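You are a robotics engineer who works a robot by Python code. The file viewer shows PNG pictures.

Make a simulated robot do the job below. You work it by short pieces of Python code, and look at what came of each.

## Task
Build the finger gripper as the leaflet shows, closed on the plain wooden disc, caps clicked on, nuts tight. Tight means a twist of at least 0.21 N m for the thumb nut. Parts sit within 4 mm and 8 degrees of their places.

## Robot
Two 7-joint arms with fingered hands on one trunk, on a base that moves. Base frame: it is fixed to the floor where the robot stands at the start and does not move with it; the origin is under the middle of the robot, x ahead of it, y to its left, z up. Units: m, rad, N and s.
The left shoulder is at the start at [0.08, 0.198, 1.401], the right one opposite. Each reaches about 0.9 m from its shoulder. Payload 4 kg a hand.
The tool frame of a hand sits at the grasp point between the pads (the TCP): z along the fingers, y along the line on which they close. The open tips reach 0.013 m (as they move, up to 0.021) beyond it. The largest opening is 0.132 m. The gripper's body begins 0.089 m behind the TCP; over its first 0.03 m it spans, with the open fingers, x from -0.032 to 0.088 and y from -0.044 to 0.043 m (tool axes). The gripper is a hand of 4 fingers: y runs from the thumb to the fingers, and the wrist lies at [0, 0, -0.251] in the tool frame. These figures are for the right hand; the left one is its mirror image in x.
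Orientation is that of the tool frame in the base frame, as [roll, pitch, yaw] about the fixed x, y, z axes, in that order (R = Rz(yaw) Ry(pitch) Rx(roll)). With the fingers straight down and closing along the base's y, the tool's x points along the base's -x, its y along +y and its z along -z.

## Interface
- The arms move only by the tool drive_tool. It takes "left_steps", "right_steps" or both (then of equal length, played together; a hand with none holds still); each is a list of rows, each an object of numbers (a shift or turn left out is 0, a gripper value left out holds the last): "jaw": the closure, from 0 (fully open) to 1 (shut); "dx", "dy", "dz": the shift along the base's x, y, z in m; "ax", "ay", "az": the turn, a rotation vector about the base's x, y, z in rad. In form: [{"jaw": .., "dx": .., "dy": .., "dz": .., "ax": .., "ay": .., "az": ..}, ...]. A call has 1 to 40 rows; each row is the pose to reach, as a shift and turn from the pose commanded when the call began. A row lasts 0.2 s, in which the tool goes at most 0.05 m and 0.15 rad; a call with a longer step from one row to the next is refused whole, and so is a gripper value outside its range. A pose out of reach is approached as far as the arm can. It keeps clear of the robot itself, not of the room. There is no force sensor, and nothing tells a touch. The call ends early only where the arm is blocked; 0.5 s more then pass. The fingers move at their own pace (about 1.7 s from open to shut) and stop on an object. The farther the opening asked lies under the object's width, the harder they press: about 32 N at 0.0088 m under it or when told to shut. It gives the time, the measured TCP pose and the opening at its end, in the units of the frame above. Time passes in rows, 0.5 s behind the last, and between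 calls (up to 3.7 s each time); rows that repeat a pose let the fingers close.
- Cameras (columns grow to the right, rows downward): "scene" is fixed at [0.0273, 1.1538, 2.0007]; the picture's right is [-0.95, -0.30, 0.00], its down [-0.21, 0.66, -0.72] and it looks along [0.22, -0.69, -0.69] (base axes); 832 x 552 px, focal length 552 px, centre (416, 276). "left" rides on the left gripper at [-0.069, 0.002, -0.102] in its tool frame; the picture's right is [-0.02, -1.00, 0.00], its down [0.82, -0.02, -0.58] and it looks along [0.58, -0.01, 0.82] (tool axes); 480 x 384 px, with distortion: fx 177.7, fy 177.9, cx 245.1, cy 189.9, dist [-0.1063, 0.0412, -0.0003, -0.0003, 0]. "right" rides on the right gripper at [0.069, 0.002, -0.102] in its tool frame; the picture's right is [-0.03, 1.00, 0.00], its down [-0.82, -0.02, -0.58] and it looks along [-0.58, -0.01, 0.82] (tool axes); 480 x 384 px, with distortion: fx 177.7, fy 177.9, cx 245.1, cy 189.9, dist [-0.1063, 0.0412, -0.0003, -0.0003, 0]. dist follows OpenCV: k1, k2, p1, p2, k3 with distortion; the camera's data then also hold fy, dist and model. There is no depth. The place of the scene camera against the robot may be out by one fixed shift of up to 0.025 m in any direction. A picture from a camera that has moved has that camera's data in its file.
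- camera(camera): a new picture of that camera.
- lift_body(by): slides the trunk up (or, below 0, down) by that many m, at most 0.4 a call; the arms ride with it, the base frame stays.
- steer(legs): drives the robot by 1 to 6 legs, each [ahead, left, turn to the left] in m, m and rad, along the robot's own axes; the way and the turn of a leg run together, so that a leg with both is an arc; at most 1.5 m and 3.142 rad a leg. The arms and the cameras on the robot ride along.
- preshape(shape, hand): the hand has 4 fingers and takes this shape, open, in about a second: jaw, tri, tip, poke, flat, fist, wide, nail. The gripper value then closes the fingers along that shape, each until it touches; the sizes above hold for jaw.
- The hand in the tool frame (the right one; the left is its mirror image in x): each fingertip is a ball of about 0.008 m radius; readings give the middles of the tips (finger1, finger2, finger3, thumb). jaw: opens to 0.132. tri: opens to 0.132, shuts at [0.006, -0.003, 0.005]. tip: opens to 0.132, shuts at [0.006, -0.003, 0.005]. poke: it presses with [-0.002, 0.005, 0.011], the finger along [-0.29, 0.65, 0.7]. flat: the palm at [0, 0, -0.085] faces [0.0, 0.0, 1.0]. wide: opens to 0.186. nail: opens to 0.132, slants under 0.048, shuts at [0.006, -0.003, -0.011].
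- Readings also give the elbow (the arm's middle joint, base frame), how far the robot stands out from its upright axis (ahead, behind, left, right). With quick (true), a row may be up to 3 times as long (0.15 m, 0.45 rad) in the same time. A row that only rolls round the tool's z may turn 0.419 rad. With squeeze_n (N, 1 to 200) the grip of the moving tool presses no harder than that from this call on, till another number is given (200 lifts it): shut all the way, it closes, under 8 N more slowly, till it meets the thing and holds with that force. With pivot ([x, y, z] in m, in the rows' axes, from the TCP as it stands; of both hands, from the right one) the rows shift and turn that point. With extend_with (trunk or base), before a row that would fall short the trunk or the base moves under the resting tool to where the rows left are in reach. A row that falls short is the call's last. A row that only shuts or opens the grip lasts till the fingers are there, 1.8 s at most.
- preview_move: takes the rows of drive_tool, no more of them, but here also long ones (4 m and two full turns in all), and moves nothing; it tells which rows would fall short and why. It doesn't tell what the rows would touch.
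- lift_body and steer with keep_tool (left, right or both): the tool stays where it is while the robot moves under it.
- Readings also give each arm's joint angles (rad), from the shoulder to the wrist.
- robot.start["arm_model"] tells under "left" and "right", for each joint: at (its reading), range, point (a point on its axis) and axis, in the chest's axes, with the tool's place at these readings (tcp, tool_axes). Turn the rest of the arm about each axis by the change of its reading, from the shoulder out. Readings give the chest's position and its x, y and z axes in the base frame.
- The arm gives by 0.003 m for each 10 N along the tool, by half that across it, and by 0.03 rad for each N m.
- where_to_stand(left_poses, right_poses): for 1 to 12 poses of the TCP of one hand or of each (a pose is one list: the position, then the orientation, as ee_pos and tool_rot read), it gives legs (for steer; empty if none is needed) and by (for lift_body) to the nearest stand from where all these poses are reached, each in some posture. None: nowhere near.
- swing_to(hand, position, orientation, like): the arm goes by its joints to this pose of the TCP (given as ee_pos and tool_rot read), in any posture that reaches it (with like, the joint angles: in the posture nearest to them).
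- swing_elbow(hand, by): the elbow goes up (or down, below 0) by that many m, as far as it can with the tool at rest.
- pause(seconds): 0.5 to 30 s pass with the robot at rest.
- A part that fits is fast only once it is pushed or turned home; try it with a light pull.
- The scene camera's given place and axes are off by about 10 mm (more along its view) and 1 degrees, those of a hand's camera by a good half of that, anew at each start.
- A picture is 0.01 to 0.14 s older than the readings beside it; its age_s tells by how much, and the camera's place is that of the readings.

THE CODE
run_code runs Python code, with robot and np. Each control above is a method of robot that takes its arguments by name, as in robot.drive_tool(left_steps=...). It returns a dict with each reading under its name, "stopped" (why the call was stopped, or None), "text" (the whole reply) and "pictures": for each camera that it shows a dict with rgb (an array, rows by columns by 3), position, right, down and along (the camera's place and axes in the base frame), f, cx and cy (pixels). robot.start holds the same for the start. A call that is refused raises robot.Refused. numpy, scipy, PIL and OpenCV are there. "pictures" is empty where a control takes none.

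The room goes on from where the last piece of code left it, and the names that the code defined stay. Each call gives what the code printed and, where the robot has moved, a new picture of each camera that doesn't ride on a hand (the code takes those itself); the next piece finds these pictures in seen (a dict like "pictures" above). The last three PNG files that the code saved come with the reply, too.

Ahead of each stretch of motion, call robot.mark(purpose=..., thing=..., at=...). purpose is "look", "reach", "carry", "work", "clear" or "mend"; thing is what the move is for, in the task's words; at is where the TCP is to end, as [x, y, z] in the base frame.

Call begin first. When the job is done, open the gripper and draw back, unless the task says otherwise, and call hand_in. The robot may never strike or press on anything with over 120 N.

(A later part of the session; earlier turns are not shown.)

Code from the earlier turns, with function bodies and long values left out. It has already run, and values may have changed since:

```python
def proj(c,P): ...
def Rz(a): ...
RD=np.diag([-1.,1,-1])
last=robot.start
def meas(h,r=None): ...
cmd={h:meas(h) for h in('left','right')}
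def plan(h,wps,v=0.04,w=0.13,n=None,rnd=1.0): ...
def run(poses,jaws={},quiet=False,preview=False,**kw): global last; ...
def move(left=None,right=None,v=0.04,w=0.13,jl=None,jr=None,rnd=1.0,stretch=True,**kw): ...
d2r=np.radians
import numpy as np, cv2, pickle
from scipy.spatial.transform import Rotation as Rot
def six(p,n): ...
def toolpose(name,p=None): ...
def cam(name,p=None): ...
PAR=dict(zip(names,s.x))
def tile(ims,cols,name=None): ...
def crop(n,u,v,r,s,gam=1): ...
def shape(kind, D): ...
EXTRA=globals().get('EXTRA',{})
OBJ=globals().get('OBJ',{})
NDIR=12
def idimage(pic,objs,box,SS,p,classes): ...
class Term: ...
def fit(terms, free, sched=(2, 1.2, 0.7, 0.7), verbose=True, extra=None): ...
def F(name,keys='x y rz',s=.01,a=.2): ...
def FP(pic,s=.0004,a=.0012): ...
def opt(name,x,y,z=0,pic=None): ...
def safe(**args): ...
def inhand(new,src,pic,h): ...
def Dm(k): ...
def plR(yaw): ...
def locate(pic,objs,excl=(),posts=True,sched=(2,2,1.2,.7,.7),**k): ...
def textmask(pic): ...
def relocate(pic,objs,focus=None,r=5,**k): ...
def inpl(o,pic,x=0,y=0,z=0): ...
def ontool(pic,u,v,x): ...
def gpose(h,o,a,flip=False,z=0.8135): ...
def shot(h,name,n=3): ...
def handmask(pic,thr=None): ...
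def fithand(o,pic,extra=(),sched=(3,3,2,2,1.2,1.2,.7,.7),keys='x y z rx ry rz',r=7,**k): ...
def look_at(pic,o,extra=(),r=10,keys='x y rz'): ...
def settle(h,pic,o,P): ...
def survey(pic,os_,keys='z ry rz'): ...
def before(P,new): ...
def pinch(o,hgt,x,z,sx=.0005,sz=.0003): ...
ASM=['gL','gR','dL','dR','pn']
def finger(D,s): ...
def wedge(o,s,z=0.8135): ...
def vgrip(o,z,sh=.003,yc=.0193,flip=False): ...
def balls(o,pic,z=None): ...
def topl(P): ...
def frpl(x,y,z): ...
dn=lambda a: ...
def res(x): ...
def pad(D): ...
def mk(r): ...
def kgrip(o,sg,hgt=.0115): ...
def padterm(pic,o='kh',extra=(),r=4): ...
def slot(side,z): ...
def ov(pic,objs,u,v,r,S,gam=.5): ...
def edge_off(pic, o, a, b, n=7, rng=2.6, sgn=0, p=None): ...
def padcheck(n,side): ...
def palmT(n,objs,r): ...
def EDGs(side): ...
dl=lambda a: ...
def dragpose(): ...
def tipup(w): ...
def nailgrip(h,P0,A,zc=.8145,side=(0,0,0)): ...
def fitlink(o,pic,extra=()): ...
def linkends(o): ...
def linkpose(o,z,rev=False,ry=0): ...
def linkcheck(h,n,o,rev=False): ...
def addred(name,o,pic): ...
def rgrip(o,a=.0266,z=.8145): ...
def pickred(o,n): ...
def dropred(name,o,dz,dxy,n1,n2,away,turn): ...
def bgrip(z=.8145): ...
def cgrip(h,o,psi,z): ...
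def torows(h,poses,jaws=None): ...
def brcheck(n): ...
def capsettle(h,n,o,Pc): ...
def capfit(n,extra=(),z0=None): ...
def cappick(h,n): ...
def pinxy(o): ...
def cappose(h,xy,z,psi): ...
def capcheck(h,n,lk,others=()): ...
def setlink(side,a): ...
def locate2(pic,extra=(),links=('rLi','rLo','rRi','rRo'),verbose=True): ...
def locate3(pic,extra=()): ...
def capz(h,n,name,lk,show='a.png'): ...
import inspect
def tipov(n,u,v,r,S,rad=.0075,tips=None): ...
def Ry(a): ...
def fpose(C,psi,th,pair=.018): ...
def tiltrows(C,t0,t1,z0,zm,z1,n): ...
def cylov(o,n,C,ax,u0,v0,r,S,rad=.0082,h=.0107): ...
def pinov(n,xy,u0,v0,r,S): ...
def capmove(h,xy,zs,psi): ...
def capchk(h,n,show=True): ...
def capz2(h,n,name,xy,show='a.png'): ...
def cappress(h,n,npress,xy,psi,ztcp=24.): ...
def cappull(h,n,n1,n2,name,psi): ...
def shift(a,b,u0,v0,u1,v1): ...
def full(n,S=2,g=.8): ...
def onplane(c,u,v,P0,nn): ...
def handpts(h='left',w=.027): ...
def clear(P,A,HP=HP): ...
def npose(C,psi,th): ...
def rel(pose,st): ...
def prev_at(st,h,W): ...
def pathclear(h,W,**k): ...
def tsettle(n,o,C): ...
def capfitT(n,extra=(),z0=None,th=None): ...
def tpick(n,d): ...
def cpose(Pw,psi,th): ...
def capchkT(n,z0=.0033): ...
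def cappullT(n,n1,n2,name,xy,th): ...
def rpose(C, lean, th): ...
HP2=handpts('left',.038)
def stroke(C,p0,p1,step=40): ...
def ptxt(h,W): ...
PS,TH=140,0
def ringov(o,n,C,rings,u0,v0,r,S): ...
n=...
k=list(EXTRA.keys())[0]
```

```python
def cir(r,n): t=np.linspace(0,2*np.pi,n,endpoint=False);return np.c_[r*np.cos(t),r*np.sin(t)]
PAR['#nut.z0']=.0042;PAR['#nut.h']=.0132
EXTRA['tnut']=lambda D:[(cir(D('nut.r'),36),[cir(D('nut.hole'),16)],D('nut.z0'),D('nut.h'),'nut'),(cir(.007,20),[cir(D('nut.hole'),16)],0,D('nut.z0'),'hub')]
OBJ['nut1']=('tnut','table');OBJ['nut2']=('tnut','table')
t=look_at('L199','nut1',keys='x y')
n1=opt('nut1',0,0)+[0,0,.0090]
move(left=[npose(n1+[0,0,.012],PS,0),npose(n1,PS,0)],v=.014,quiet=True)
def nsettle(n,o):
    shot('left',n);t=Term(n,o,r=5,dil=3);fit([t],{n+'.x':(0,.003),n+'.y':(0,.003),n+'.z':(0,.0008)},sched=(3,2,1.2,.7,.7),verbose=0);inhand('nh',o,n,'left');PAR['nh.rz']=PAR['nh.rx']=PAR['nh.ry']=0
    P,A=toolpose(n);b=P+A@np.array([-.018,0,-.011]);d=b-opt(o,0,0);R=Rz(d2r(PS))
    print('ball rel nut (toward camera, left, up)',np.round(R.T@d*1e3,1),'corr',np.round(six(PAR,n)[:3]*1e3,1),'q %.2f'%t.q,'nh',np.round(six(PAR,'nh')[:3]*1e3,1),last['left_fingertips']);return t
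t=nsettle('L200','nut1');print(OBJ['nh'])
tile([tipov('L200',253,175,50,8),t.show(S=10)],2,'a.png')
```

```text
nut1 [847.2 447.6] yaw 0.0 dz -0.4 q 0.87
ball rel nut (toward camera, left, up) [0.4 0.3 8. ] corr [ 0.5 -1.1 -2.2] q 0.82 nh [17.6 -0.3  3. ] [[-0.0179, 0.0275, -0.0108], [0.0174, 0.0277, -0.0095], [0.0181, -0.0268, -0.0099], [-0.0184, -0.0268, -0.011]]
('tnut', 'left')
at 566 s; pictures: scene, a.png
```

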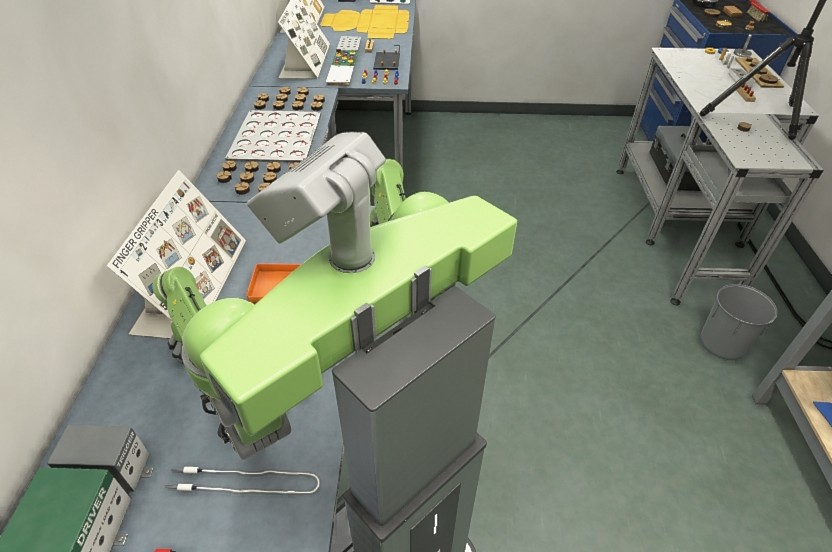

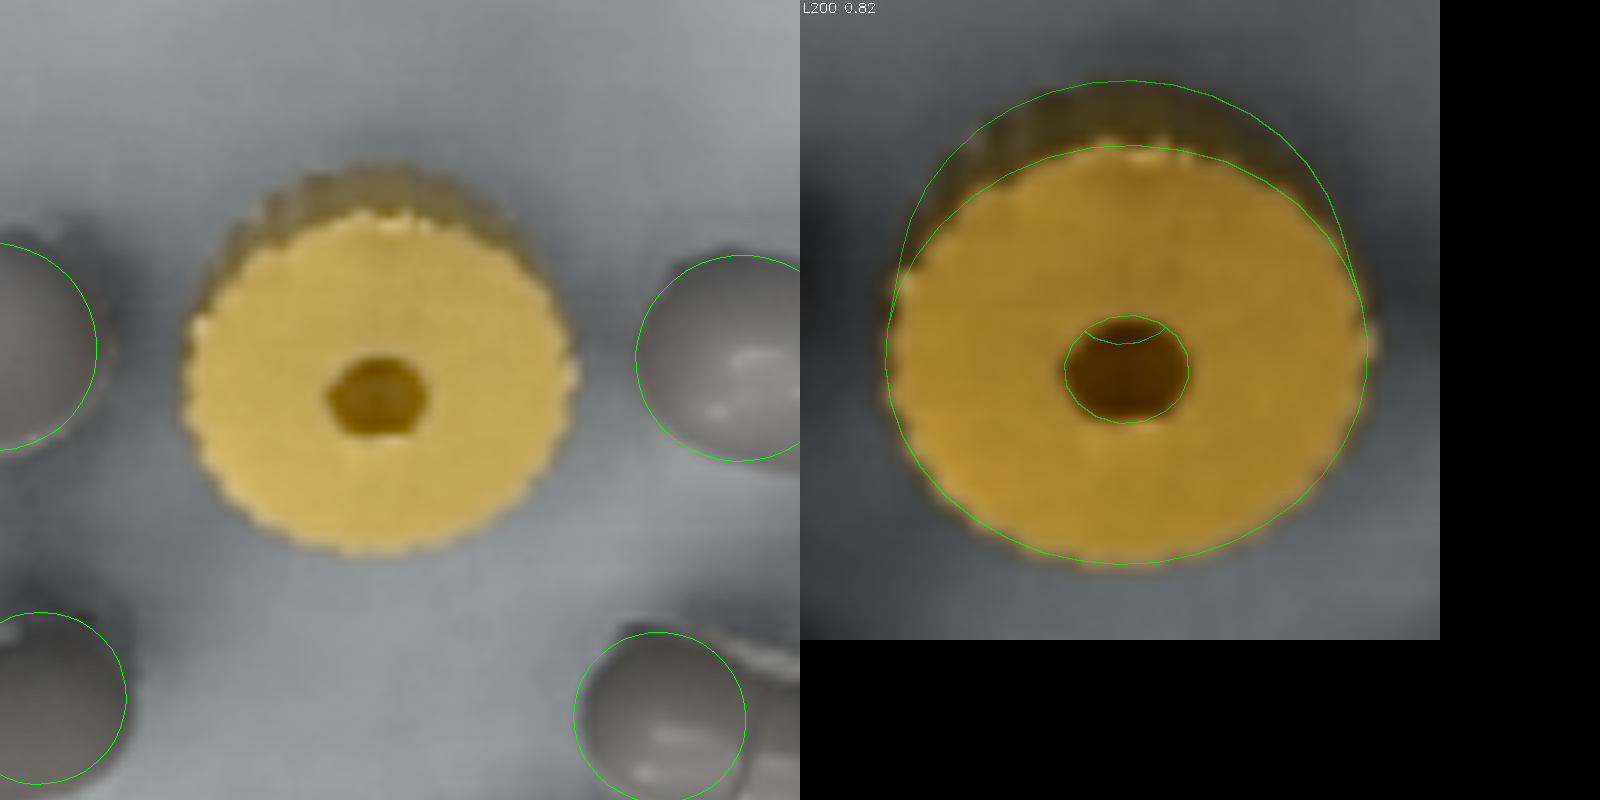

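```python
def nutfit(n,extra=(),z0=None,sz=.0005):
    z0=PAR['nh.z'] if z0 is None else z0
    fr={**F('nh','x y'),'nh.z':(z0,sz),'nh.rx':(0,.03),'nh.ry':(0,.05)}
    t=Term(n,['nh']+list(extra),focus='nh',r=4,dil=3);fit([t],fr,sched=(2,1.2,.7,.7),verbose=0)
    e=six(PAR,'nh');print('nh',n,np.round(e[:3]*1e3,2),np.round(np.degrees(e[3:5]),1),'q %.2f'%t.q);return t
def nutpick(n,d=(0,0,0)):
    P,A=cmd['left'];P=P+Rz(d2r(PS))@np.array(d)*1e-3
    run({'left':[(P,A)]*5},{'left':[1.]*5},squeeze_n=6,quiet=True)
    run({'left':[(P+[0,0,z],A) for z in(.003,.009)]},quiet=True);print(last['left_width'],last['left_fingertips'])
    shot('left',n);t=nutfit(n);tile([tipov(n,253,175,50,8),t.show(S=10)],2,'a.png')
nutpick('L201',(0,0,.0))
```

```text
0.0093 [[-0.0182, 0.0202, -0.0105], [0.0188, 0.0056, -0.0115], [0.018, -0.0065, -0.0113], [-0.0174, -0.0186, -0.0106]]
nh L201 [17.23  1.14  2.48] [ 0.9 -0. ] q 0.82
at 569 s; pictures: scene, a.png
```

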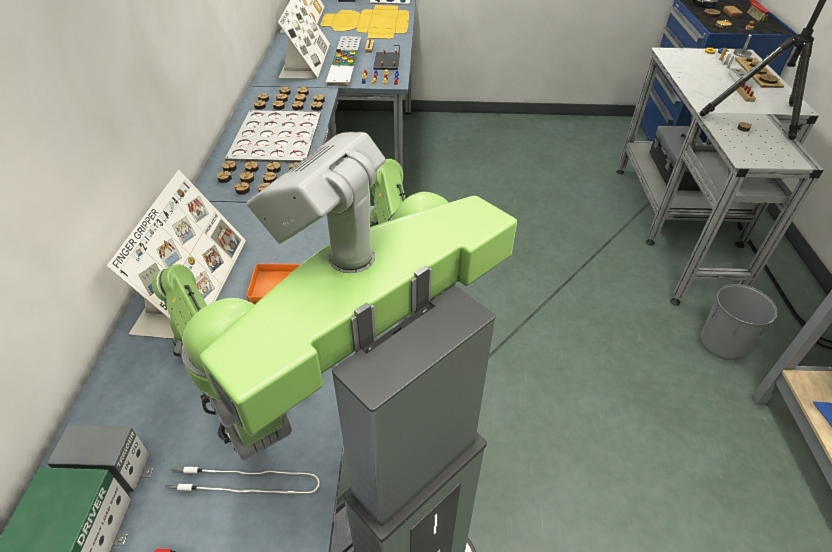

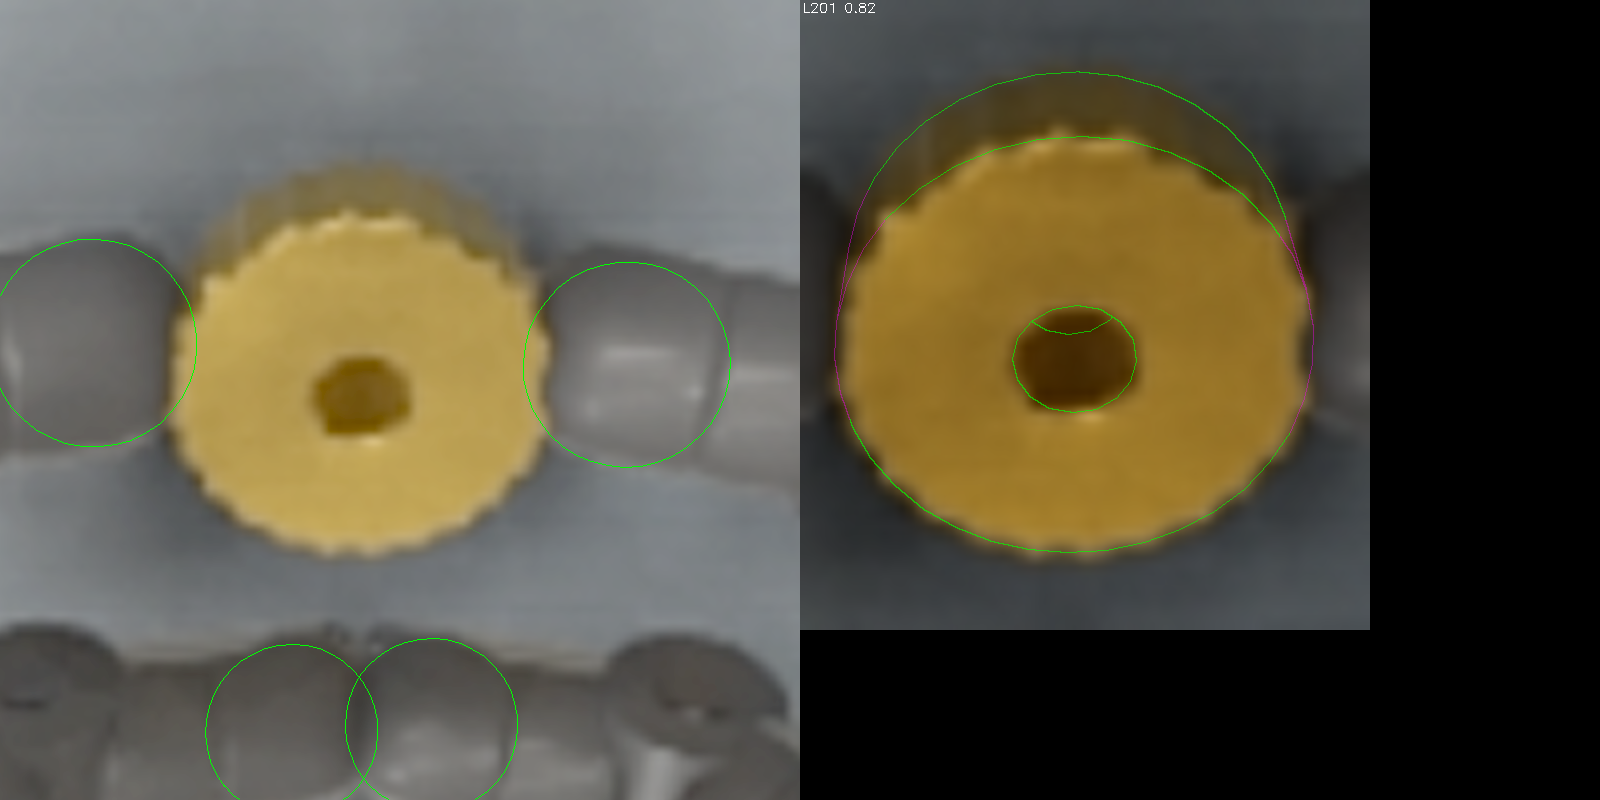

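```python
def upose(Pw,psi):
    A=Rz(d2r(psi))@RD;return np.array(Pw)-(A@RD)@six(PAR,'nh')[:3],A
robot.mark(purpose='carry',thing='thumb nut',at=[float(x) for x in upose(frpl(0,-64.15,38),-45)[0]])
W=[upose([.835,.44,.858],-205),upose([.79,.40,.884],-155),upose([.735,.355,.893],-100),upose(frpl(-4,-60,61),-45)]
ps=plan('left',W,.016,.14,40,1.);print(np.array([clear(*p,HP2) for p in ps]).min(0))
safe(left=W,v=.016,w=.14,rnd=2);print(last['left_fingertips'])
n='L202';shot('left',n);PAR[n+'.z']=0;locate3(n,['nh']);locate2(n,['nh']);t=nutfit(n,['pl']+ASM,z0=.0025)
print('nut',inpl('nh',n),'err',np.round((toolpose(n)[0]-cmd['left'][0])*1e3,1))
tile([crop(n,253,130,100,4,.9),ov(n,['pl']+ASM+['nh'],253,130,100,4,.9)],2,'a.png')
```

```text
[200.2957  31.7178   0.0127]
t 574.2 stopped None base [0.2876, 0.6048, -0.508] chest z 1.2702
  left [0.6764 0.3299 0.8891] rot [3.141, 0.0, 2.355] w 0.0087 err mm [ 0.9  0.2 -0.3] deg [ 0.02 -0.02 -0.07] q [-0.564, -0.093, 1.536, 0.328, 0.784, -2.213, 2.641]
  right [0.4758 0.0301 0.9519] rot [3.139, 0.002, -1.922] w 0.0241 err mm [-1.9 -3.4 -0.9] deg [ 0.18 -0.19  0.  ] q [0.527, -0.284, 1.682, 0.585, 2.059, 2.621, -1.766]
[[-0.0177, 0.0213, -0.0097], [0.0188, 0.0056, -0.0115], [0.018, -0.0065, -0.0113], [-0.0185, -0.0171, -0.0114]]
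Traceback (most recent call last):
  File "code265", line 7, in <module>
    n='L202';shot('left',n);PAR[n+'.z']=0;locate3(n,['nh']);locate2(n,['nh']);t=nutfit(n,['pl']+ASM,z0=.0025)
                                          ~~~~~~~^^^^^^^^^^
  File "code189", line 4, in locate3
    fit(T,FP(pic,.003,.002),sched=(4,4,3,3,2,2),verbose=0);return T
    ~~~^^^^^^^^^^^^^^^^^^^^^^^^^^^^^^^^^^^^^^^^^^^^^^^^^^^
ValueError: could not broadcast input array from shape (12,) into shape (1,)
at 574 s; pictures: scene
```

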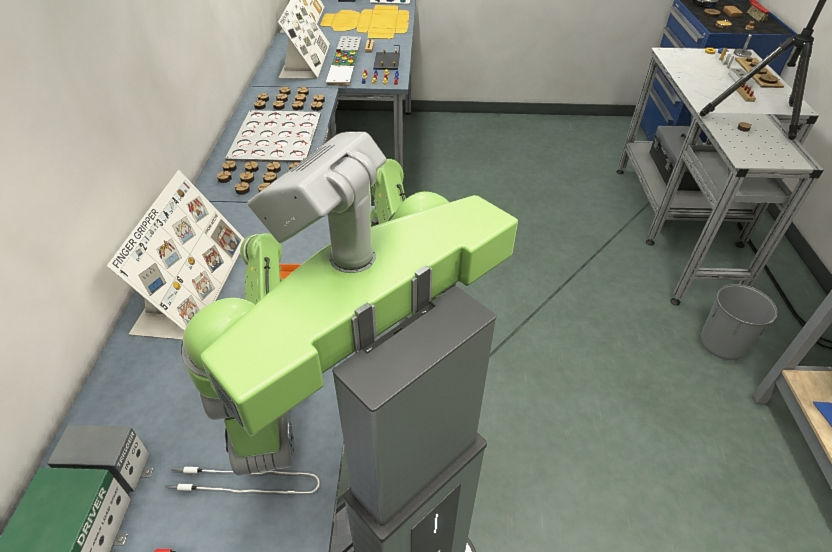

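```python
print(NDIR,[(o,len(shape(OBJ[o][0],Dm))) for o in ['pl']+ASM+['nh']])
ALL=list(ASM)
ASM[:]=[o for o in ALL if o not in('cLo','dL')]
n='L202';PAR[n+'.z']=0;locate3(n,['nh']);locate2(n,['nh']);t=nutfit(n,['pl']+ASM,z0=.0025)
print('nut',inpl('nh',n),'err',np.round((toolpose(n)[0]-cmd['left'][0])*1e3,1))
tile([crop(n,253,150,140,3,.9),ov(n,['pl']+ASM+['nh'],253,150,140,3,.9)],2,'a.png')
```

```text
12 [('pl', 12), ('gL', 4), ('gR', 4), ('dL', 4), ('dR', 4), ('pn', 2), ('fL', 1), ('fR', 1), ('kL', 1), ('kR', 1), ('disc', 1), ('rRo', 1), ('rRi', 1), ('rLi', 1), ('rLo', 1), ('br', 1), ('cLi', 1), ('cLo', 1), ('cRi', 1), ('cRo', 1), ('nh', 2)]
Traceback (most recent call last):
  File "code266", line 4, in <module>
    n='L202';PAR[n+'.z']=0;locate3(n,['nh']);locate2(n,['nh']);t=nutfit(n,['pl']+ASM,z0=.0025)
                           ~~~~~~~^^^^^^^^^^
  File "code189", line 4, in locate3
    fit(T,FP(pic,.003,.002),sched=(4,4,3,3,2,2),verbose=0);return T
    ~~~^^^^^^^^^^^^^^^^^^^^^^^^^^^^^^^^^^^^^^^^^^^^^^^^^^^
ValueError: could not broadcast input array from shape (12,) into shape (1,)
at 574 s; pictures: none, as the robot has not moved
```

```python
ASM[:]=ALL
print(textmask(n))
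t=Term(n,['pl']+ASM+['nh'],focus=['pl:palm','br','rLi','rLo','rRi','rRo','disc','gL','gR'],r=7,dil=7,SS=2,sd=.05);print(t.m.sum())
tile([crop(n,253,150,140,3,.9),ov(n,['pl']+ASM+['nh'],253,150,140,3,.9)],2,'a.png')
```

```text
[[123.8632 199.2947]
 [144.079  174.7018]
 [173.2345 140.3117]
 [156.2496 125.635 ]
 [128.1652 163.0503]
 [108.8741 189.6821]]
23659
at 574 s; pictures: a.png
```

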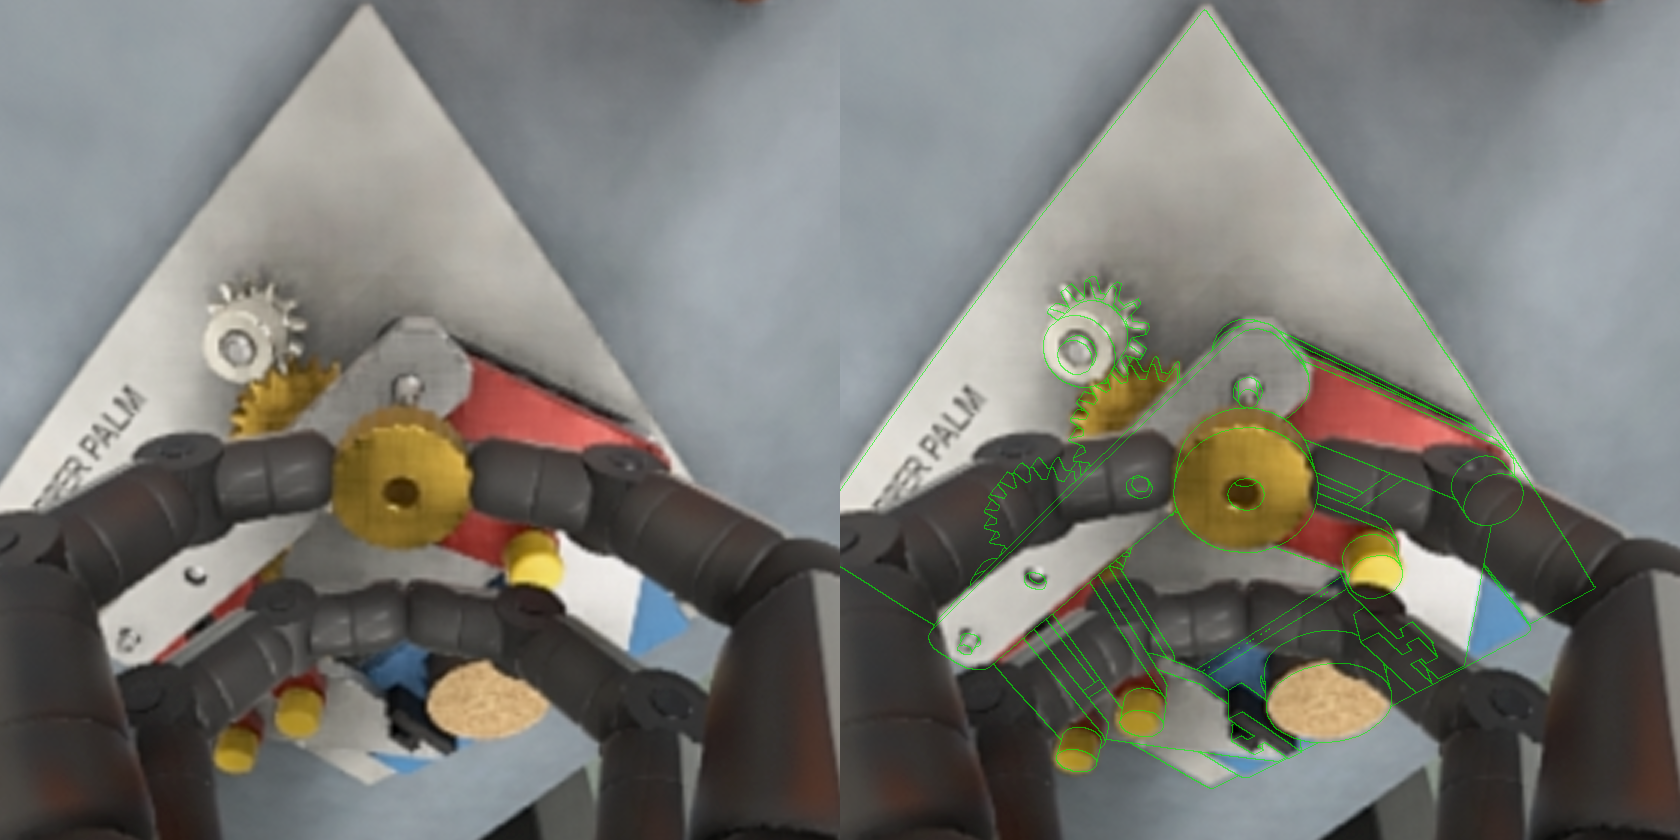

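```python
import traceback
try: locate3(n,['nh'])
except Exception as e:
    tb=e.__traceback__
    while tb.tb_next: tb=tb.tb_next
    fr=tb.tb_frame;print(fr.f_code.co_name,tb.tb_lineno,{k:(getattr(v,'shape',None) if hasattr(v,'shape') else str(v)[:60]) for k,v in fr.f_locals.items()})
try: locate3(n);print('ok without nh')
except Exception as e: print(e)
```

```text
lin 141 {'s': '<Term object at 0x7fdcad9b6a30>', 'free': "['L202.x', 'L202.y', 'L202.z', 'L202.rx', 'L202.ry', 'L202.r", 'sg': '4', 'p': "{'left.x': 0.0011664320676696455, 'left.y': 0.00158453580461", 'ids': (560, 492), 'k': '18', 'used': "['L202.x', 'L202.y', 'L202.z', 'L202.rx', 'L202.ry', 'L202.r", 'sr': (), 'Ls': '[array([0., 1., 0., 0., 0., 0., 0., 0., 0., 0., 0., 0., 0., ', 'a': (12,), 'cnt': (256,), 'pri': '[0.02, 0.02, 0.02, 0.02, 0.3, 0.3, 0.02, 0.02, 0.3, 0.3, 0.0', 'b': '253', 'sl': 'slice(255, 267, None)', 'v': (12,), 'w': '1', 'l': (256,)}
ok without nh
at 574 s; pictures: none, as the robot has not moved
```

```python
ASM[:]=[o for o in ALL if o not in('cLo','dL','kL','kR','fL')]
def nloc(n,extra=('nh',)):
    locate3(n,extra);objs=['pl']+ASM+list(extra)
    T=[Term(n,objs,focus='pl:palm',r=3,dil=7,SS=3,excl=[textmask(n)],sd=.1),Term(n,objs,focus='br',r=3,dil=5,SS=3,sd=.1)]
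    for o in('pn','rRo','rLo','rRi','rLi'):
        try:
            t=Term(n,objs,focus=o,r=3,dil=5,SS=3,sd=.1)
            if t.m.sum()>300: T.append(t)
        except Exception: pass
    fit(T,FP(n,.002,.002),sched=(2,1.5,1.2,.7,.7),verbose=0);print(n,'corr',np.round(six(PAR,n)*1e3,1),[round(float(t.q),2) for t in T])
nloc(n);t=nutfit(n,['pl']+ASM,z0=.0025)
print('nut',inpl('nh',n),'err',np.round((toolpose(n)[0]-cmd['left'][0])*1e3,1),six(PAR,'br')*1e3)
def studov(n,xy,r=14,S=28,h=38.5):
    C=frpl(*xy,0);u0,v0=np.round(proj(cam(n),C+[0,0,.036])).astype(int)
    return ringov(crop(n,u0,v0,r,S,1.2).copy(),n,C,[(33.3,3.6,(0,255,0)),(h-1,2.8,(0,255,255)),(h,2.0,(0,0,255))],u0,v0,r,S)
tile([studov('L202',(0,-64.15)),studov('L180',(0,-64.15)),studov('L152',(0,64.15)),studov('L173',(0,64.15))],2,'a.png')
```

```text
L202 corr [-0.6  0.8  0.   4.2 -0.7  3.3] [0.6, 0.68, 0.53, 0.71, 0.81, 0.59, 0.89]
nh L202 [17.99  1.58  2.74] [-0.2 -1.4] q 0.55
nut (array([ -2.8 , -59.15,  60.93]), array([ -0.  ,  -1.3 , -43.49])) err [ 0.4  1.  -0.3] [    0.0828    -0.1174    25.7367     0.         0.     -1568.6337]
at 574 s; pictures: a.png
```

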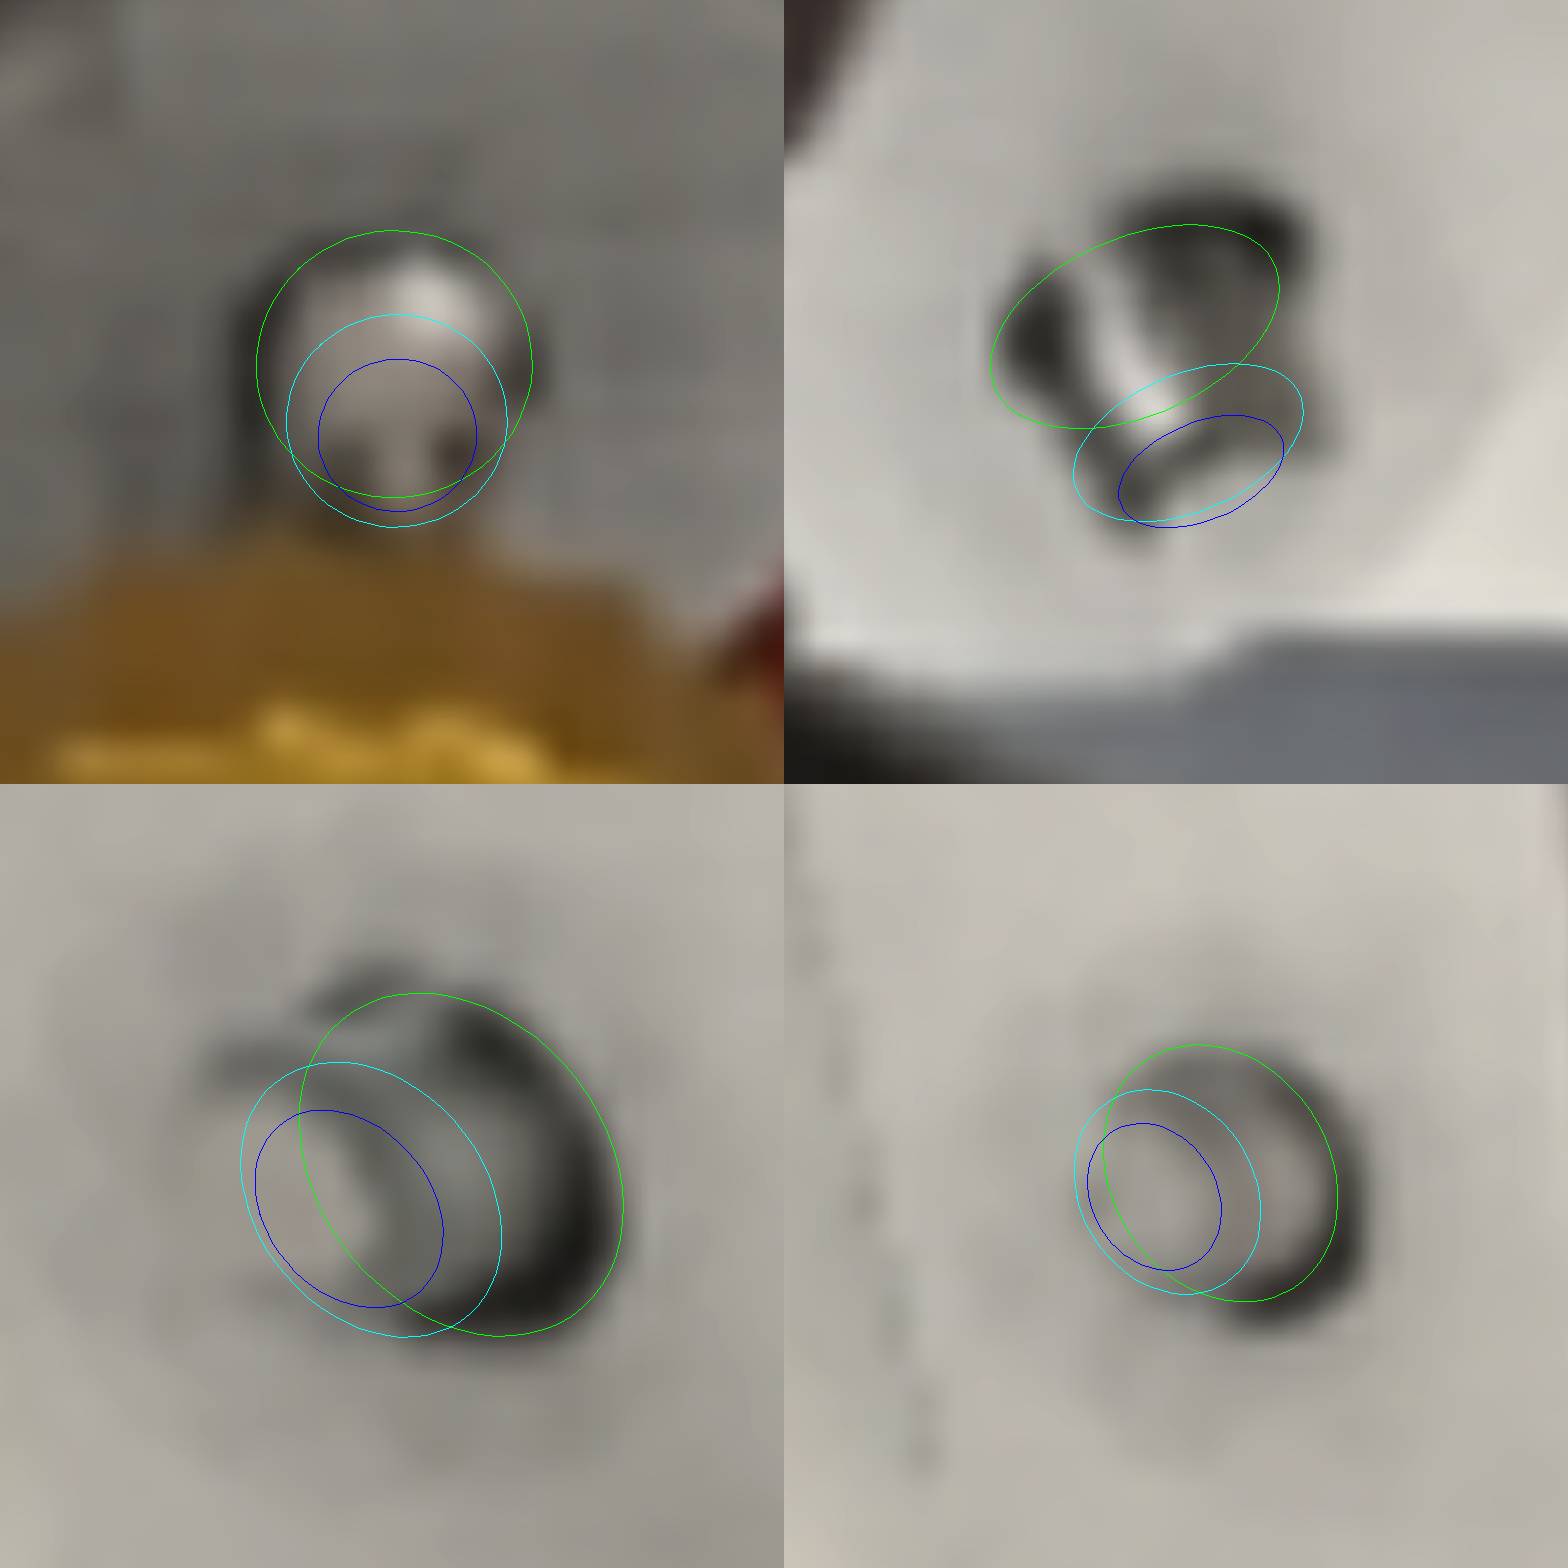

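```python
def nutfit(n,extra=(),z0=None,sz=.0005):
    z0=PAR['nh.z'] if z0 is None else z0
    fr={**F('nh','x y'),'nh.z':(z0,sz),'nh.rx':(0,.03),'nh.ry':(0,.05)}
    for sch in((3,2,2),(1.5,1.2,.7,.7)):
        t=Term(n,['nh']+list(extra),focus='nh',r=4,dil=3);fit([t],fr,sched=sch,verbose=0)
    e=six(PAR,'nh');print('nh',n,np.round(e[:3]*1e3,2),np.round(np.degrees(e[3:5]),1),'q %.2f'%t.q);return t
t=nutfit(n,['pl']+ASM,z0=.0025);im0=t.show(S=10)
cmd['left']=toolpose(n);PS=-45;xyS=np.array([0,-64.15])
def nchk(n,z0=.0025,sz=.0005,show=True):
    shot('left',n);nloc(n);t=nutfit(n,['pl']+ASM,z0=z0,sz=sz);h='left';e=toolpose(n)[1]@cmd[h][1].T
    print('nut',inpl('nh',n),'err',np.round((toolpose(n)[0]-cmd[h][0])*1e3,1),'yaw err %.4f'%Rot.from_matrix(e).as_rotvec()[2],'meas err',np.round((meas(h)[0]-cmd[h][0])*1e3,1),'%.4f'%Rot.from_matrix(meas(h)[1]@cmd[h][1].T).as_rotvec()[2],last[h+'_fingertips'],last['left_joint angles'][6])
    if show: tile([crop(n,253,160,66,6,.9),ov(n,['pl']+ASM+['nh'],253,160,66,6,.9)],2,'a.png')
run({'left':[upose(frpl(*(xyS+d),z),PS) for d,z in(([-1.5,2],54),([0,0],47),([0,0],42.5))]},quiet=True)
nchk('L203');tile([im0],1,'b.png')
```

```text
nh L202 [17.78  1.62  2.48] [-0.  -0.9] q 0.55
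L203 corr [ 1.1  0.5  0.1  2.8 -0.8  3.9] [0.59, 0.51, 0.49, 0.66, 0.76, 0.59]
nh L203 [17.42  1.8   2.2 ] [0.8 0.1] q 0.60
nut (array([  0.06, -63.58,  43.08]), array([  0.86,   0.11, -43.56])) err [0.2 0.2 0.8] yaw err 0.0007 meas err [-0.9 -0.4  0.8] -0.0032 [[-0.0177, 0.0213, -0.0097], [0.0188, 0.0056, -0.0115], [0.018, -0.0065, -0.0113], [-0.0185, -0.0171, -0.0114]] 2.604
at 575 s; pictures: scene, a.png, b.png
```

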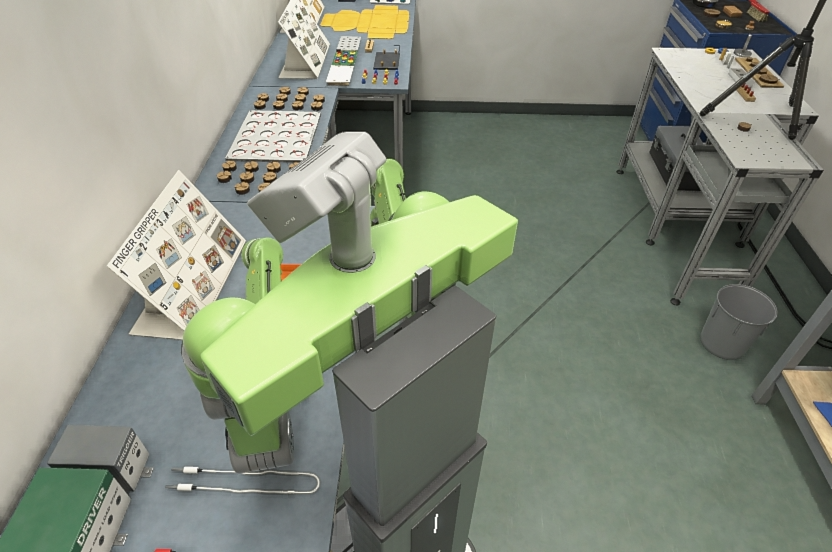

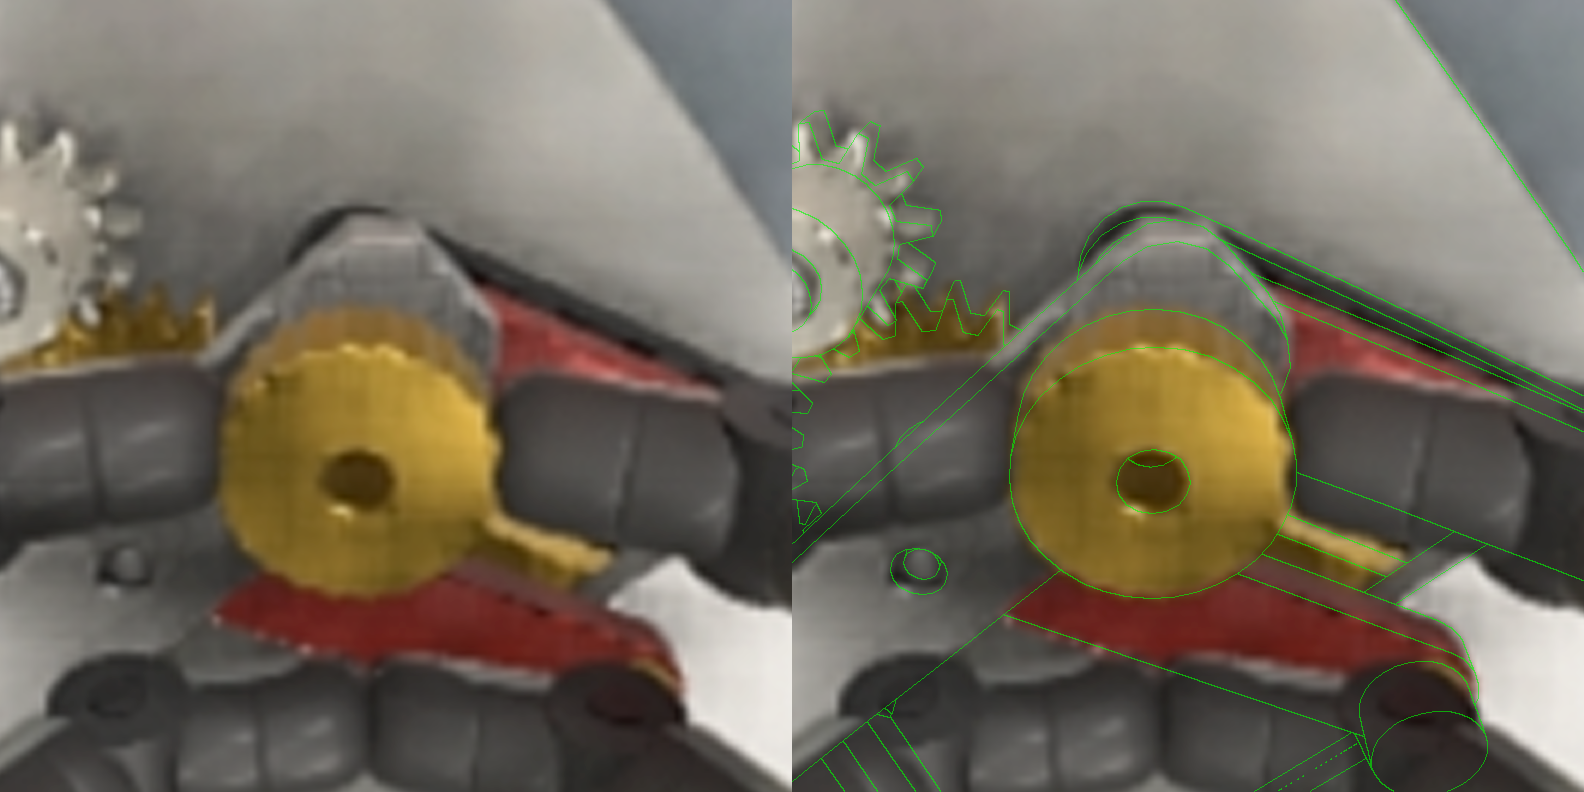

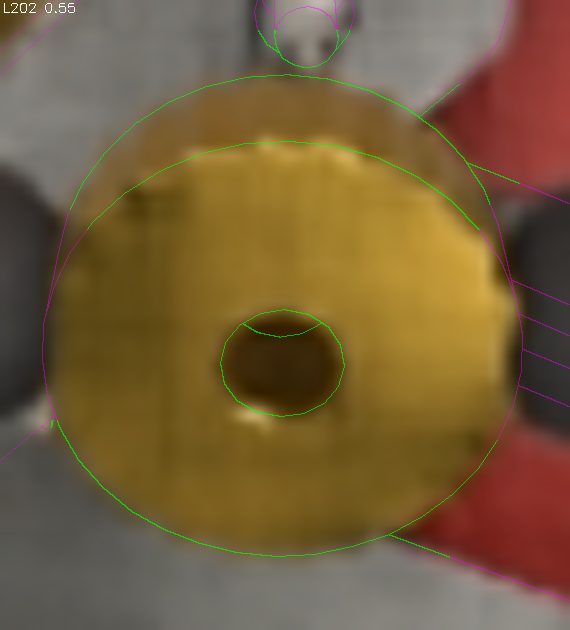

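```python
cmd['left']=toolpose('L203');Pc,Ac=cmd['left']
run({'left':[upose(frpl(*xyS,z),PS) for z in(41,38.5,36.5,35.5)]},quiet=True)
nchk('L204',z0=.0024,sz=.001)
```

```text
L204 corr [ 0.4  0.8 -0.3 -0.3 -1.3  3.1] [0.58, 0.51, 0.34, 0.74, 0.64, 0.47]
nh L204 [17.72  1.58  3.4 ] [0.7 0.6] q 0.62
nut (array([  0.35, -64.54,  38.7 ]), array([  0.84,   0.34, -43.6 ])) err [ 0.3 -0.   1.9] yaw err -0.0001 meas err [-0.1 -0.9  2.2] -0.0032 [[-0.0177, 0.0213, -0.0097], [0.0188, 0.0056, -0.0115], [0.018, -0.0065, -0.0113], [-0.0185, -0.0171, -0.0114]] 2.594
at 576 s; pictures: scene, a.png
```

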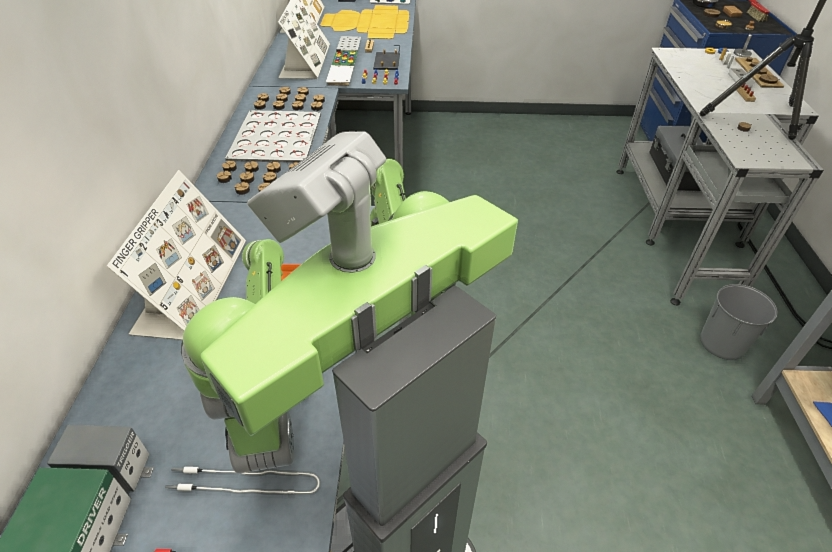

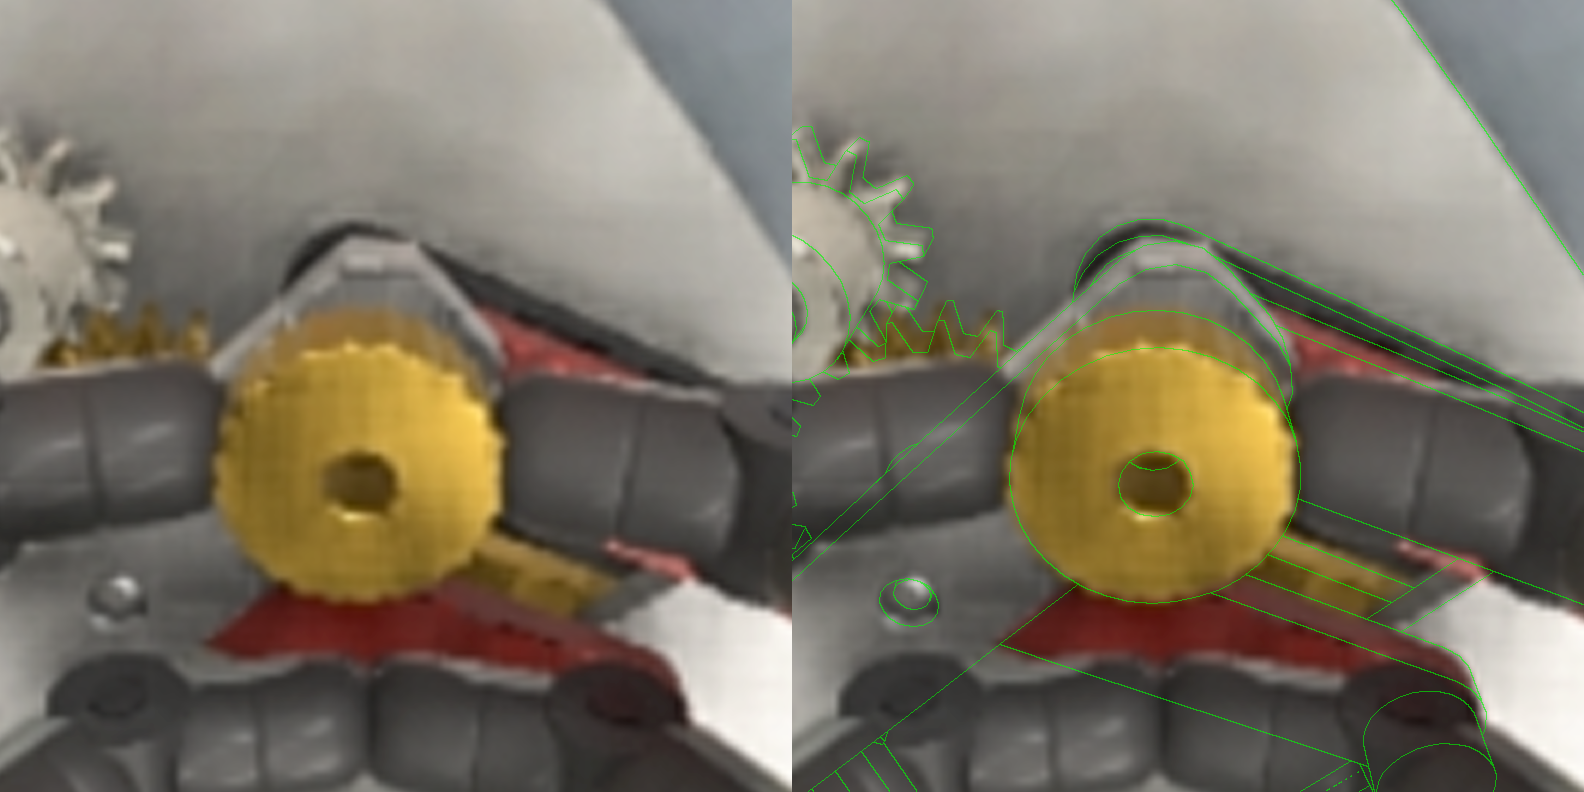

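```python
def turnrows(S,deg,dz=0,step=8.3,ease=True):
    P,A=cmd['left'];n=int(np.ceil(abs(deg)/step));out=[]
    f=np.arange(1,n+1)/n
    for s in f:
        R=Rz(d2r(deg*s));out.append((S+R@(P-S)+[0,0,dz*s*1e-3],R@A))
    return out
S=frpl(*xyS,0);S[2]=0
robot.mark(purpose='work',thing='thumb nut',at=[float(x) for x in turnrows(S,-300)[-1][0]])
run({'left':turnrows(S,-120)},quiet=True);PS-=120
ASM[:]=[o for o in ALL if o not in('cLo','dL','kL','kR','fL','cLi')]
nchk('L205',z0=.003,sz=.001)
```

```text
L205 corr [ 1.2  0.5 -1.7 -4.4  9.4  6.7] [0.37, 0.42, 0.37, 0.41, 0.61, 0.74, 0.24]
nh L205 [17.06  1.39  3.6 ] [0.6 0.9] q 0.70
nut (array([  0.18, -64.31,  37.98]), array([   0.59,    0.08, -163.03])) err [-0.2 -0.5  0.8] yaw err 0.0099 meas err [-1.4 -1.   2.5] 0.0032 [[-0.0177, 0.0213, -0.0097], [0.0188, 0.0056, -0.0115], [0.018, -0.0065, -0.0113], [-0.0185, -0.0171, -0.0114]] 0.574
at 579 s; pictures: scene, a.png
```

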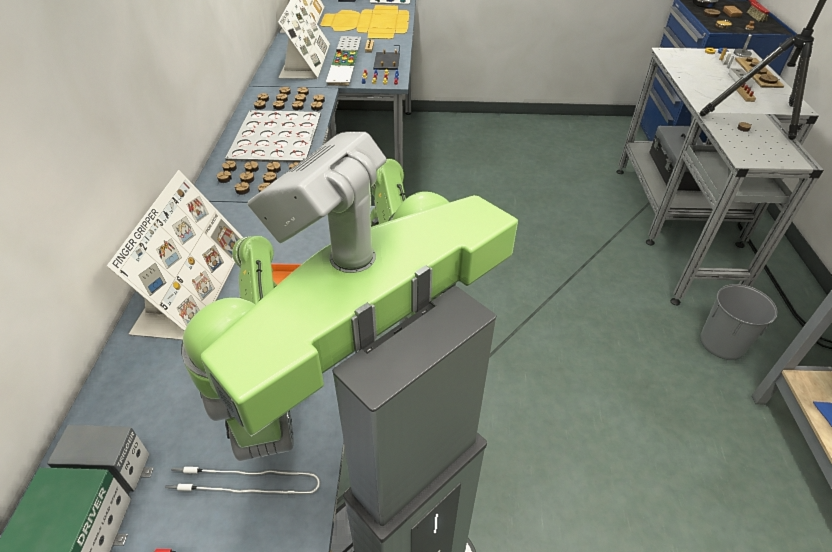

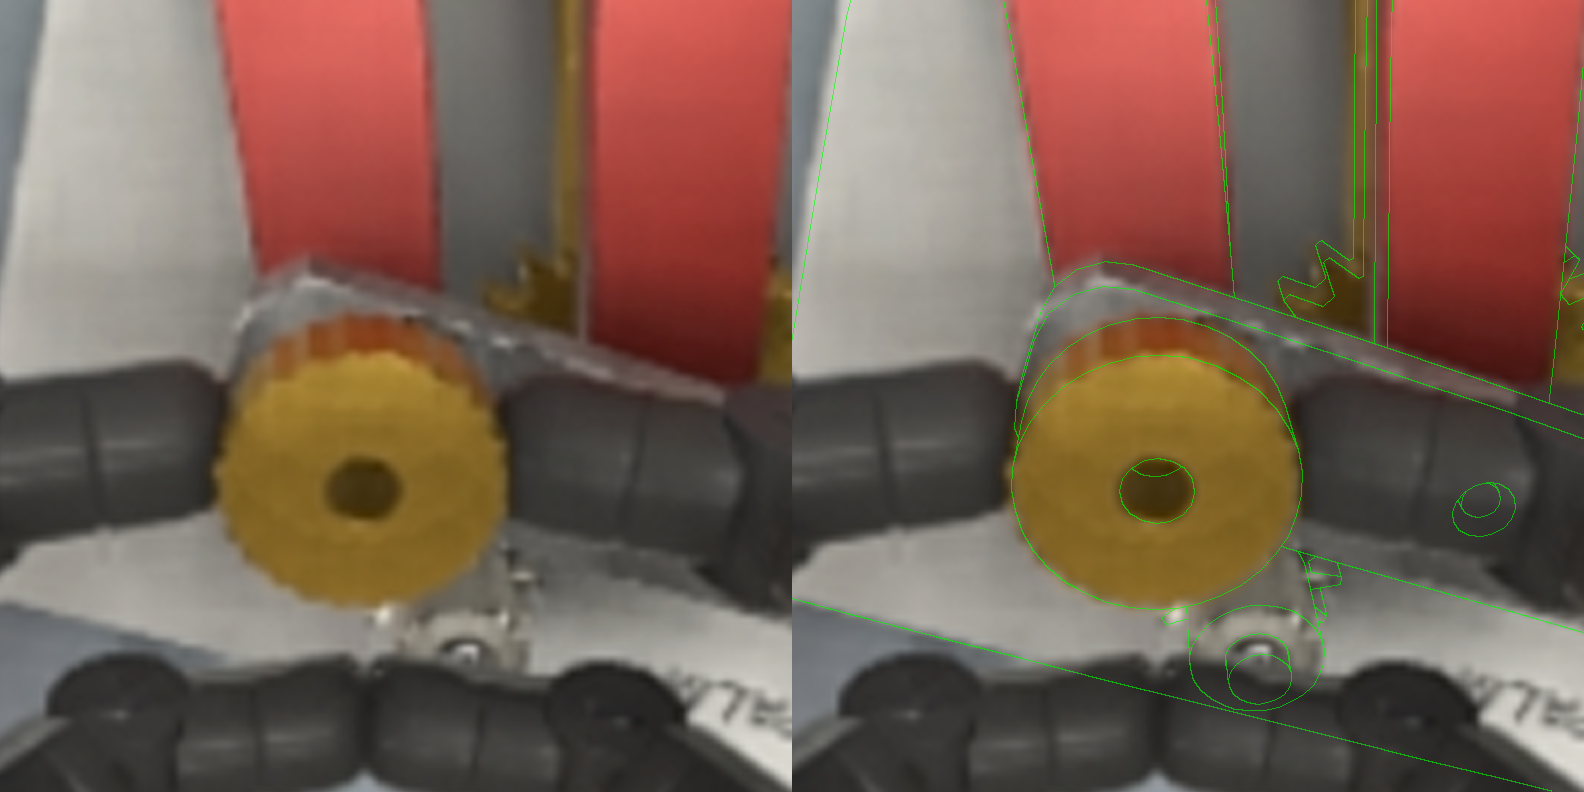

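```python
rows=turnrows(S,-190,dz=-.7);print(ptxt('left',rows))
run({'left':rows},quiet=True);PS-=190
ASM[:]=[o for o in ALL if o not in('cLo','dL','kL','kR','fL','cLi')]
nchk('L206',z0=.003,sz=.001)
```

```text
every row is in reach
L206 corr [ 0.1  0.9 -0.7 -0.9 -2.3  5.7] [0.58, 0.6, 0.68, 0.71, 0.67, 0.44, 0.92]
nh L206 [17.85  0.86  4.17] [0.8 0.1] q 0.83
nut (array([  0.25, -64.12,  37.63]), array([0.26, 0.12, 6.57])) err [-0.2  0.8  0.9] yaw err 0.0030 meas err [-0.4 -0.   1.6] -0.0027 [[-0.0182, 0.02, -0.0107], [0.0188, 0.0056, -0.0115], [0.018, -0.0065, -0.0113], [-0.0179, -0.0178, -0.0113]] -2.4
at 584 s; pictures: scene, a.png
```

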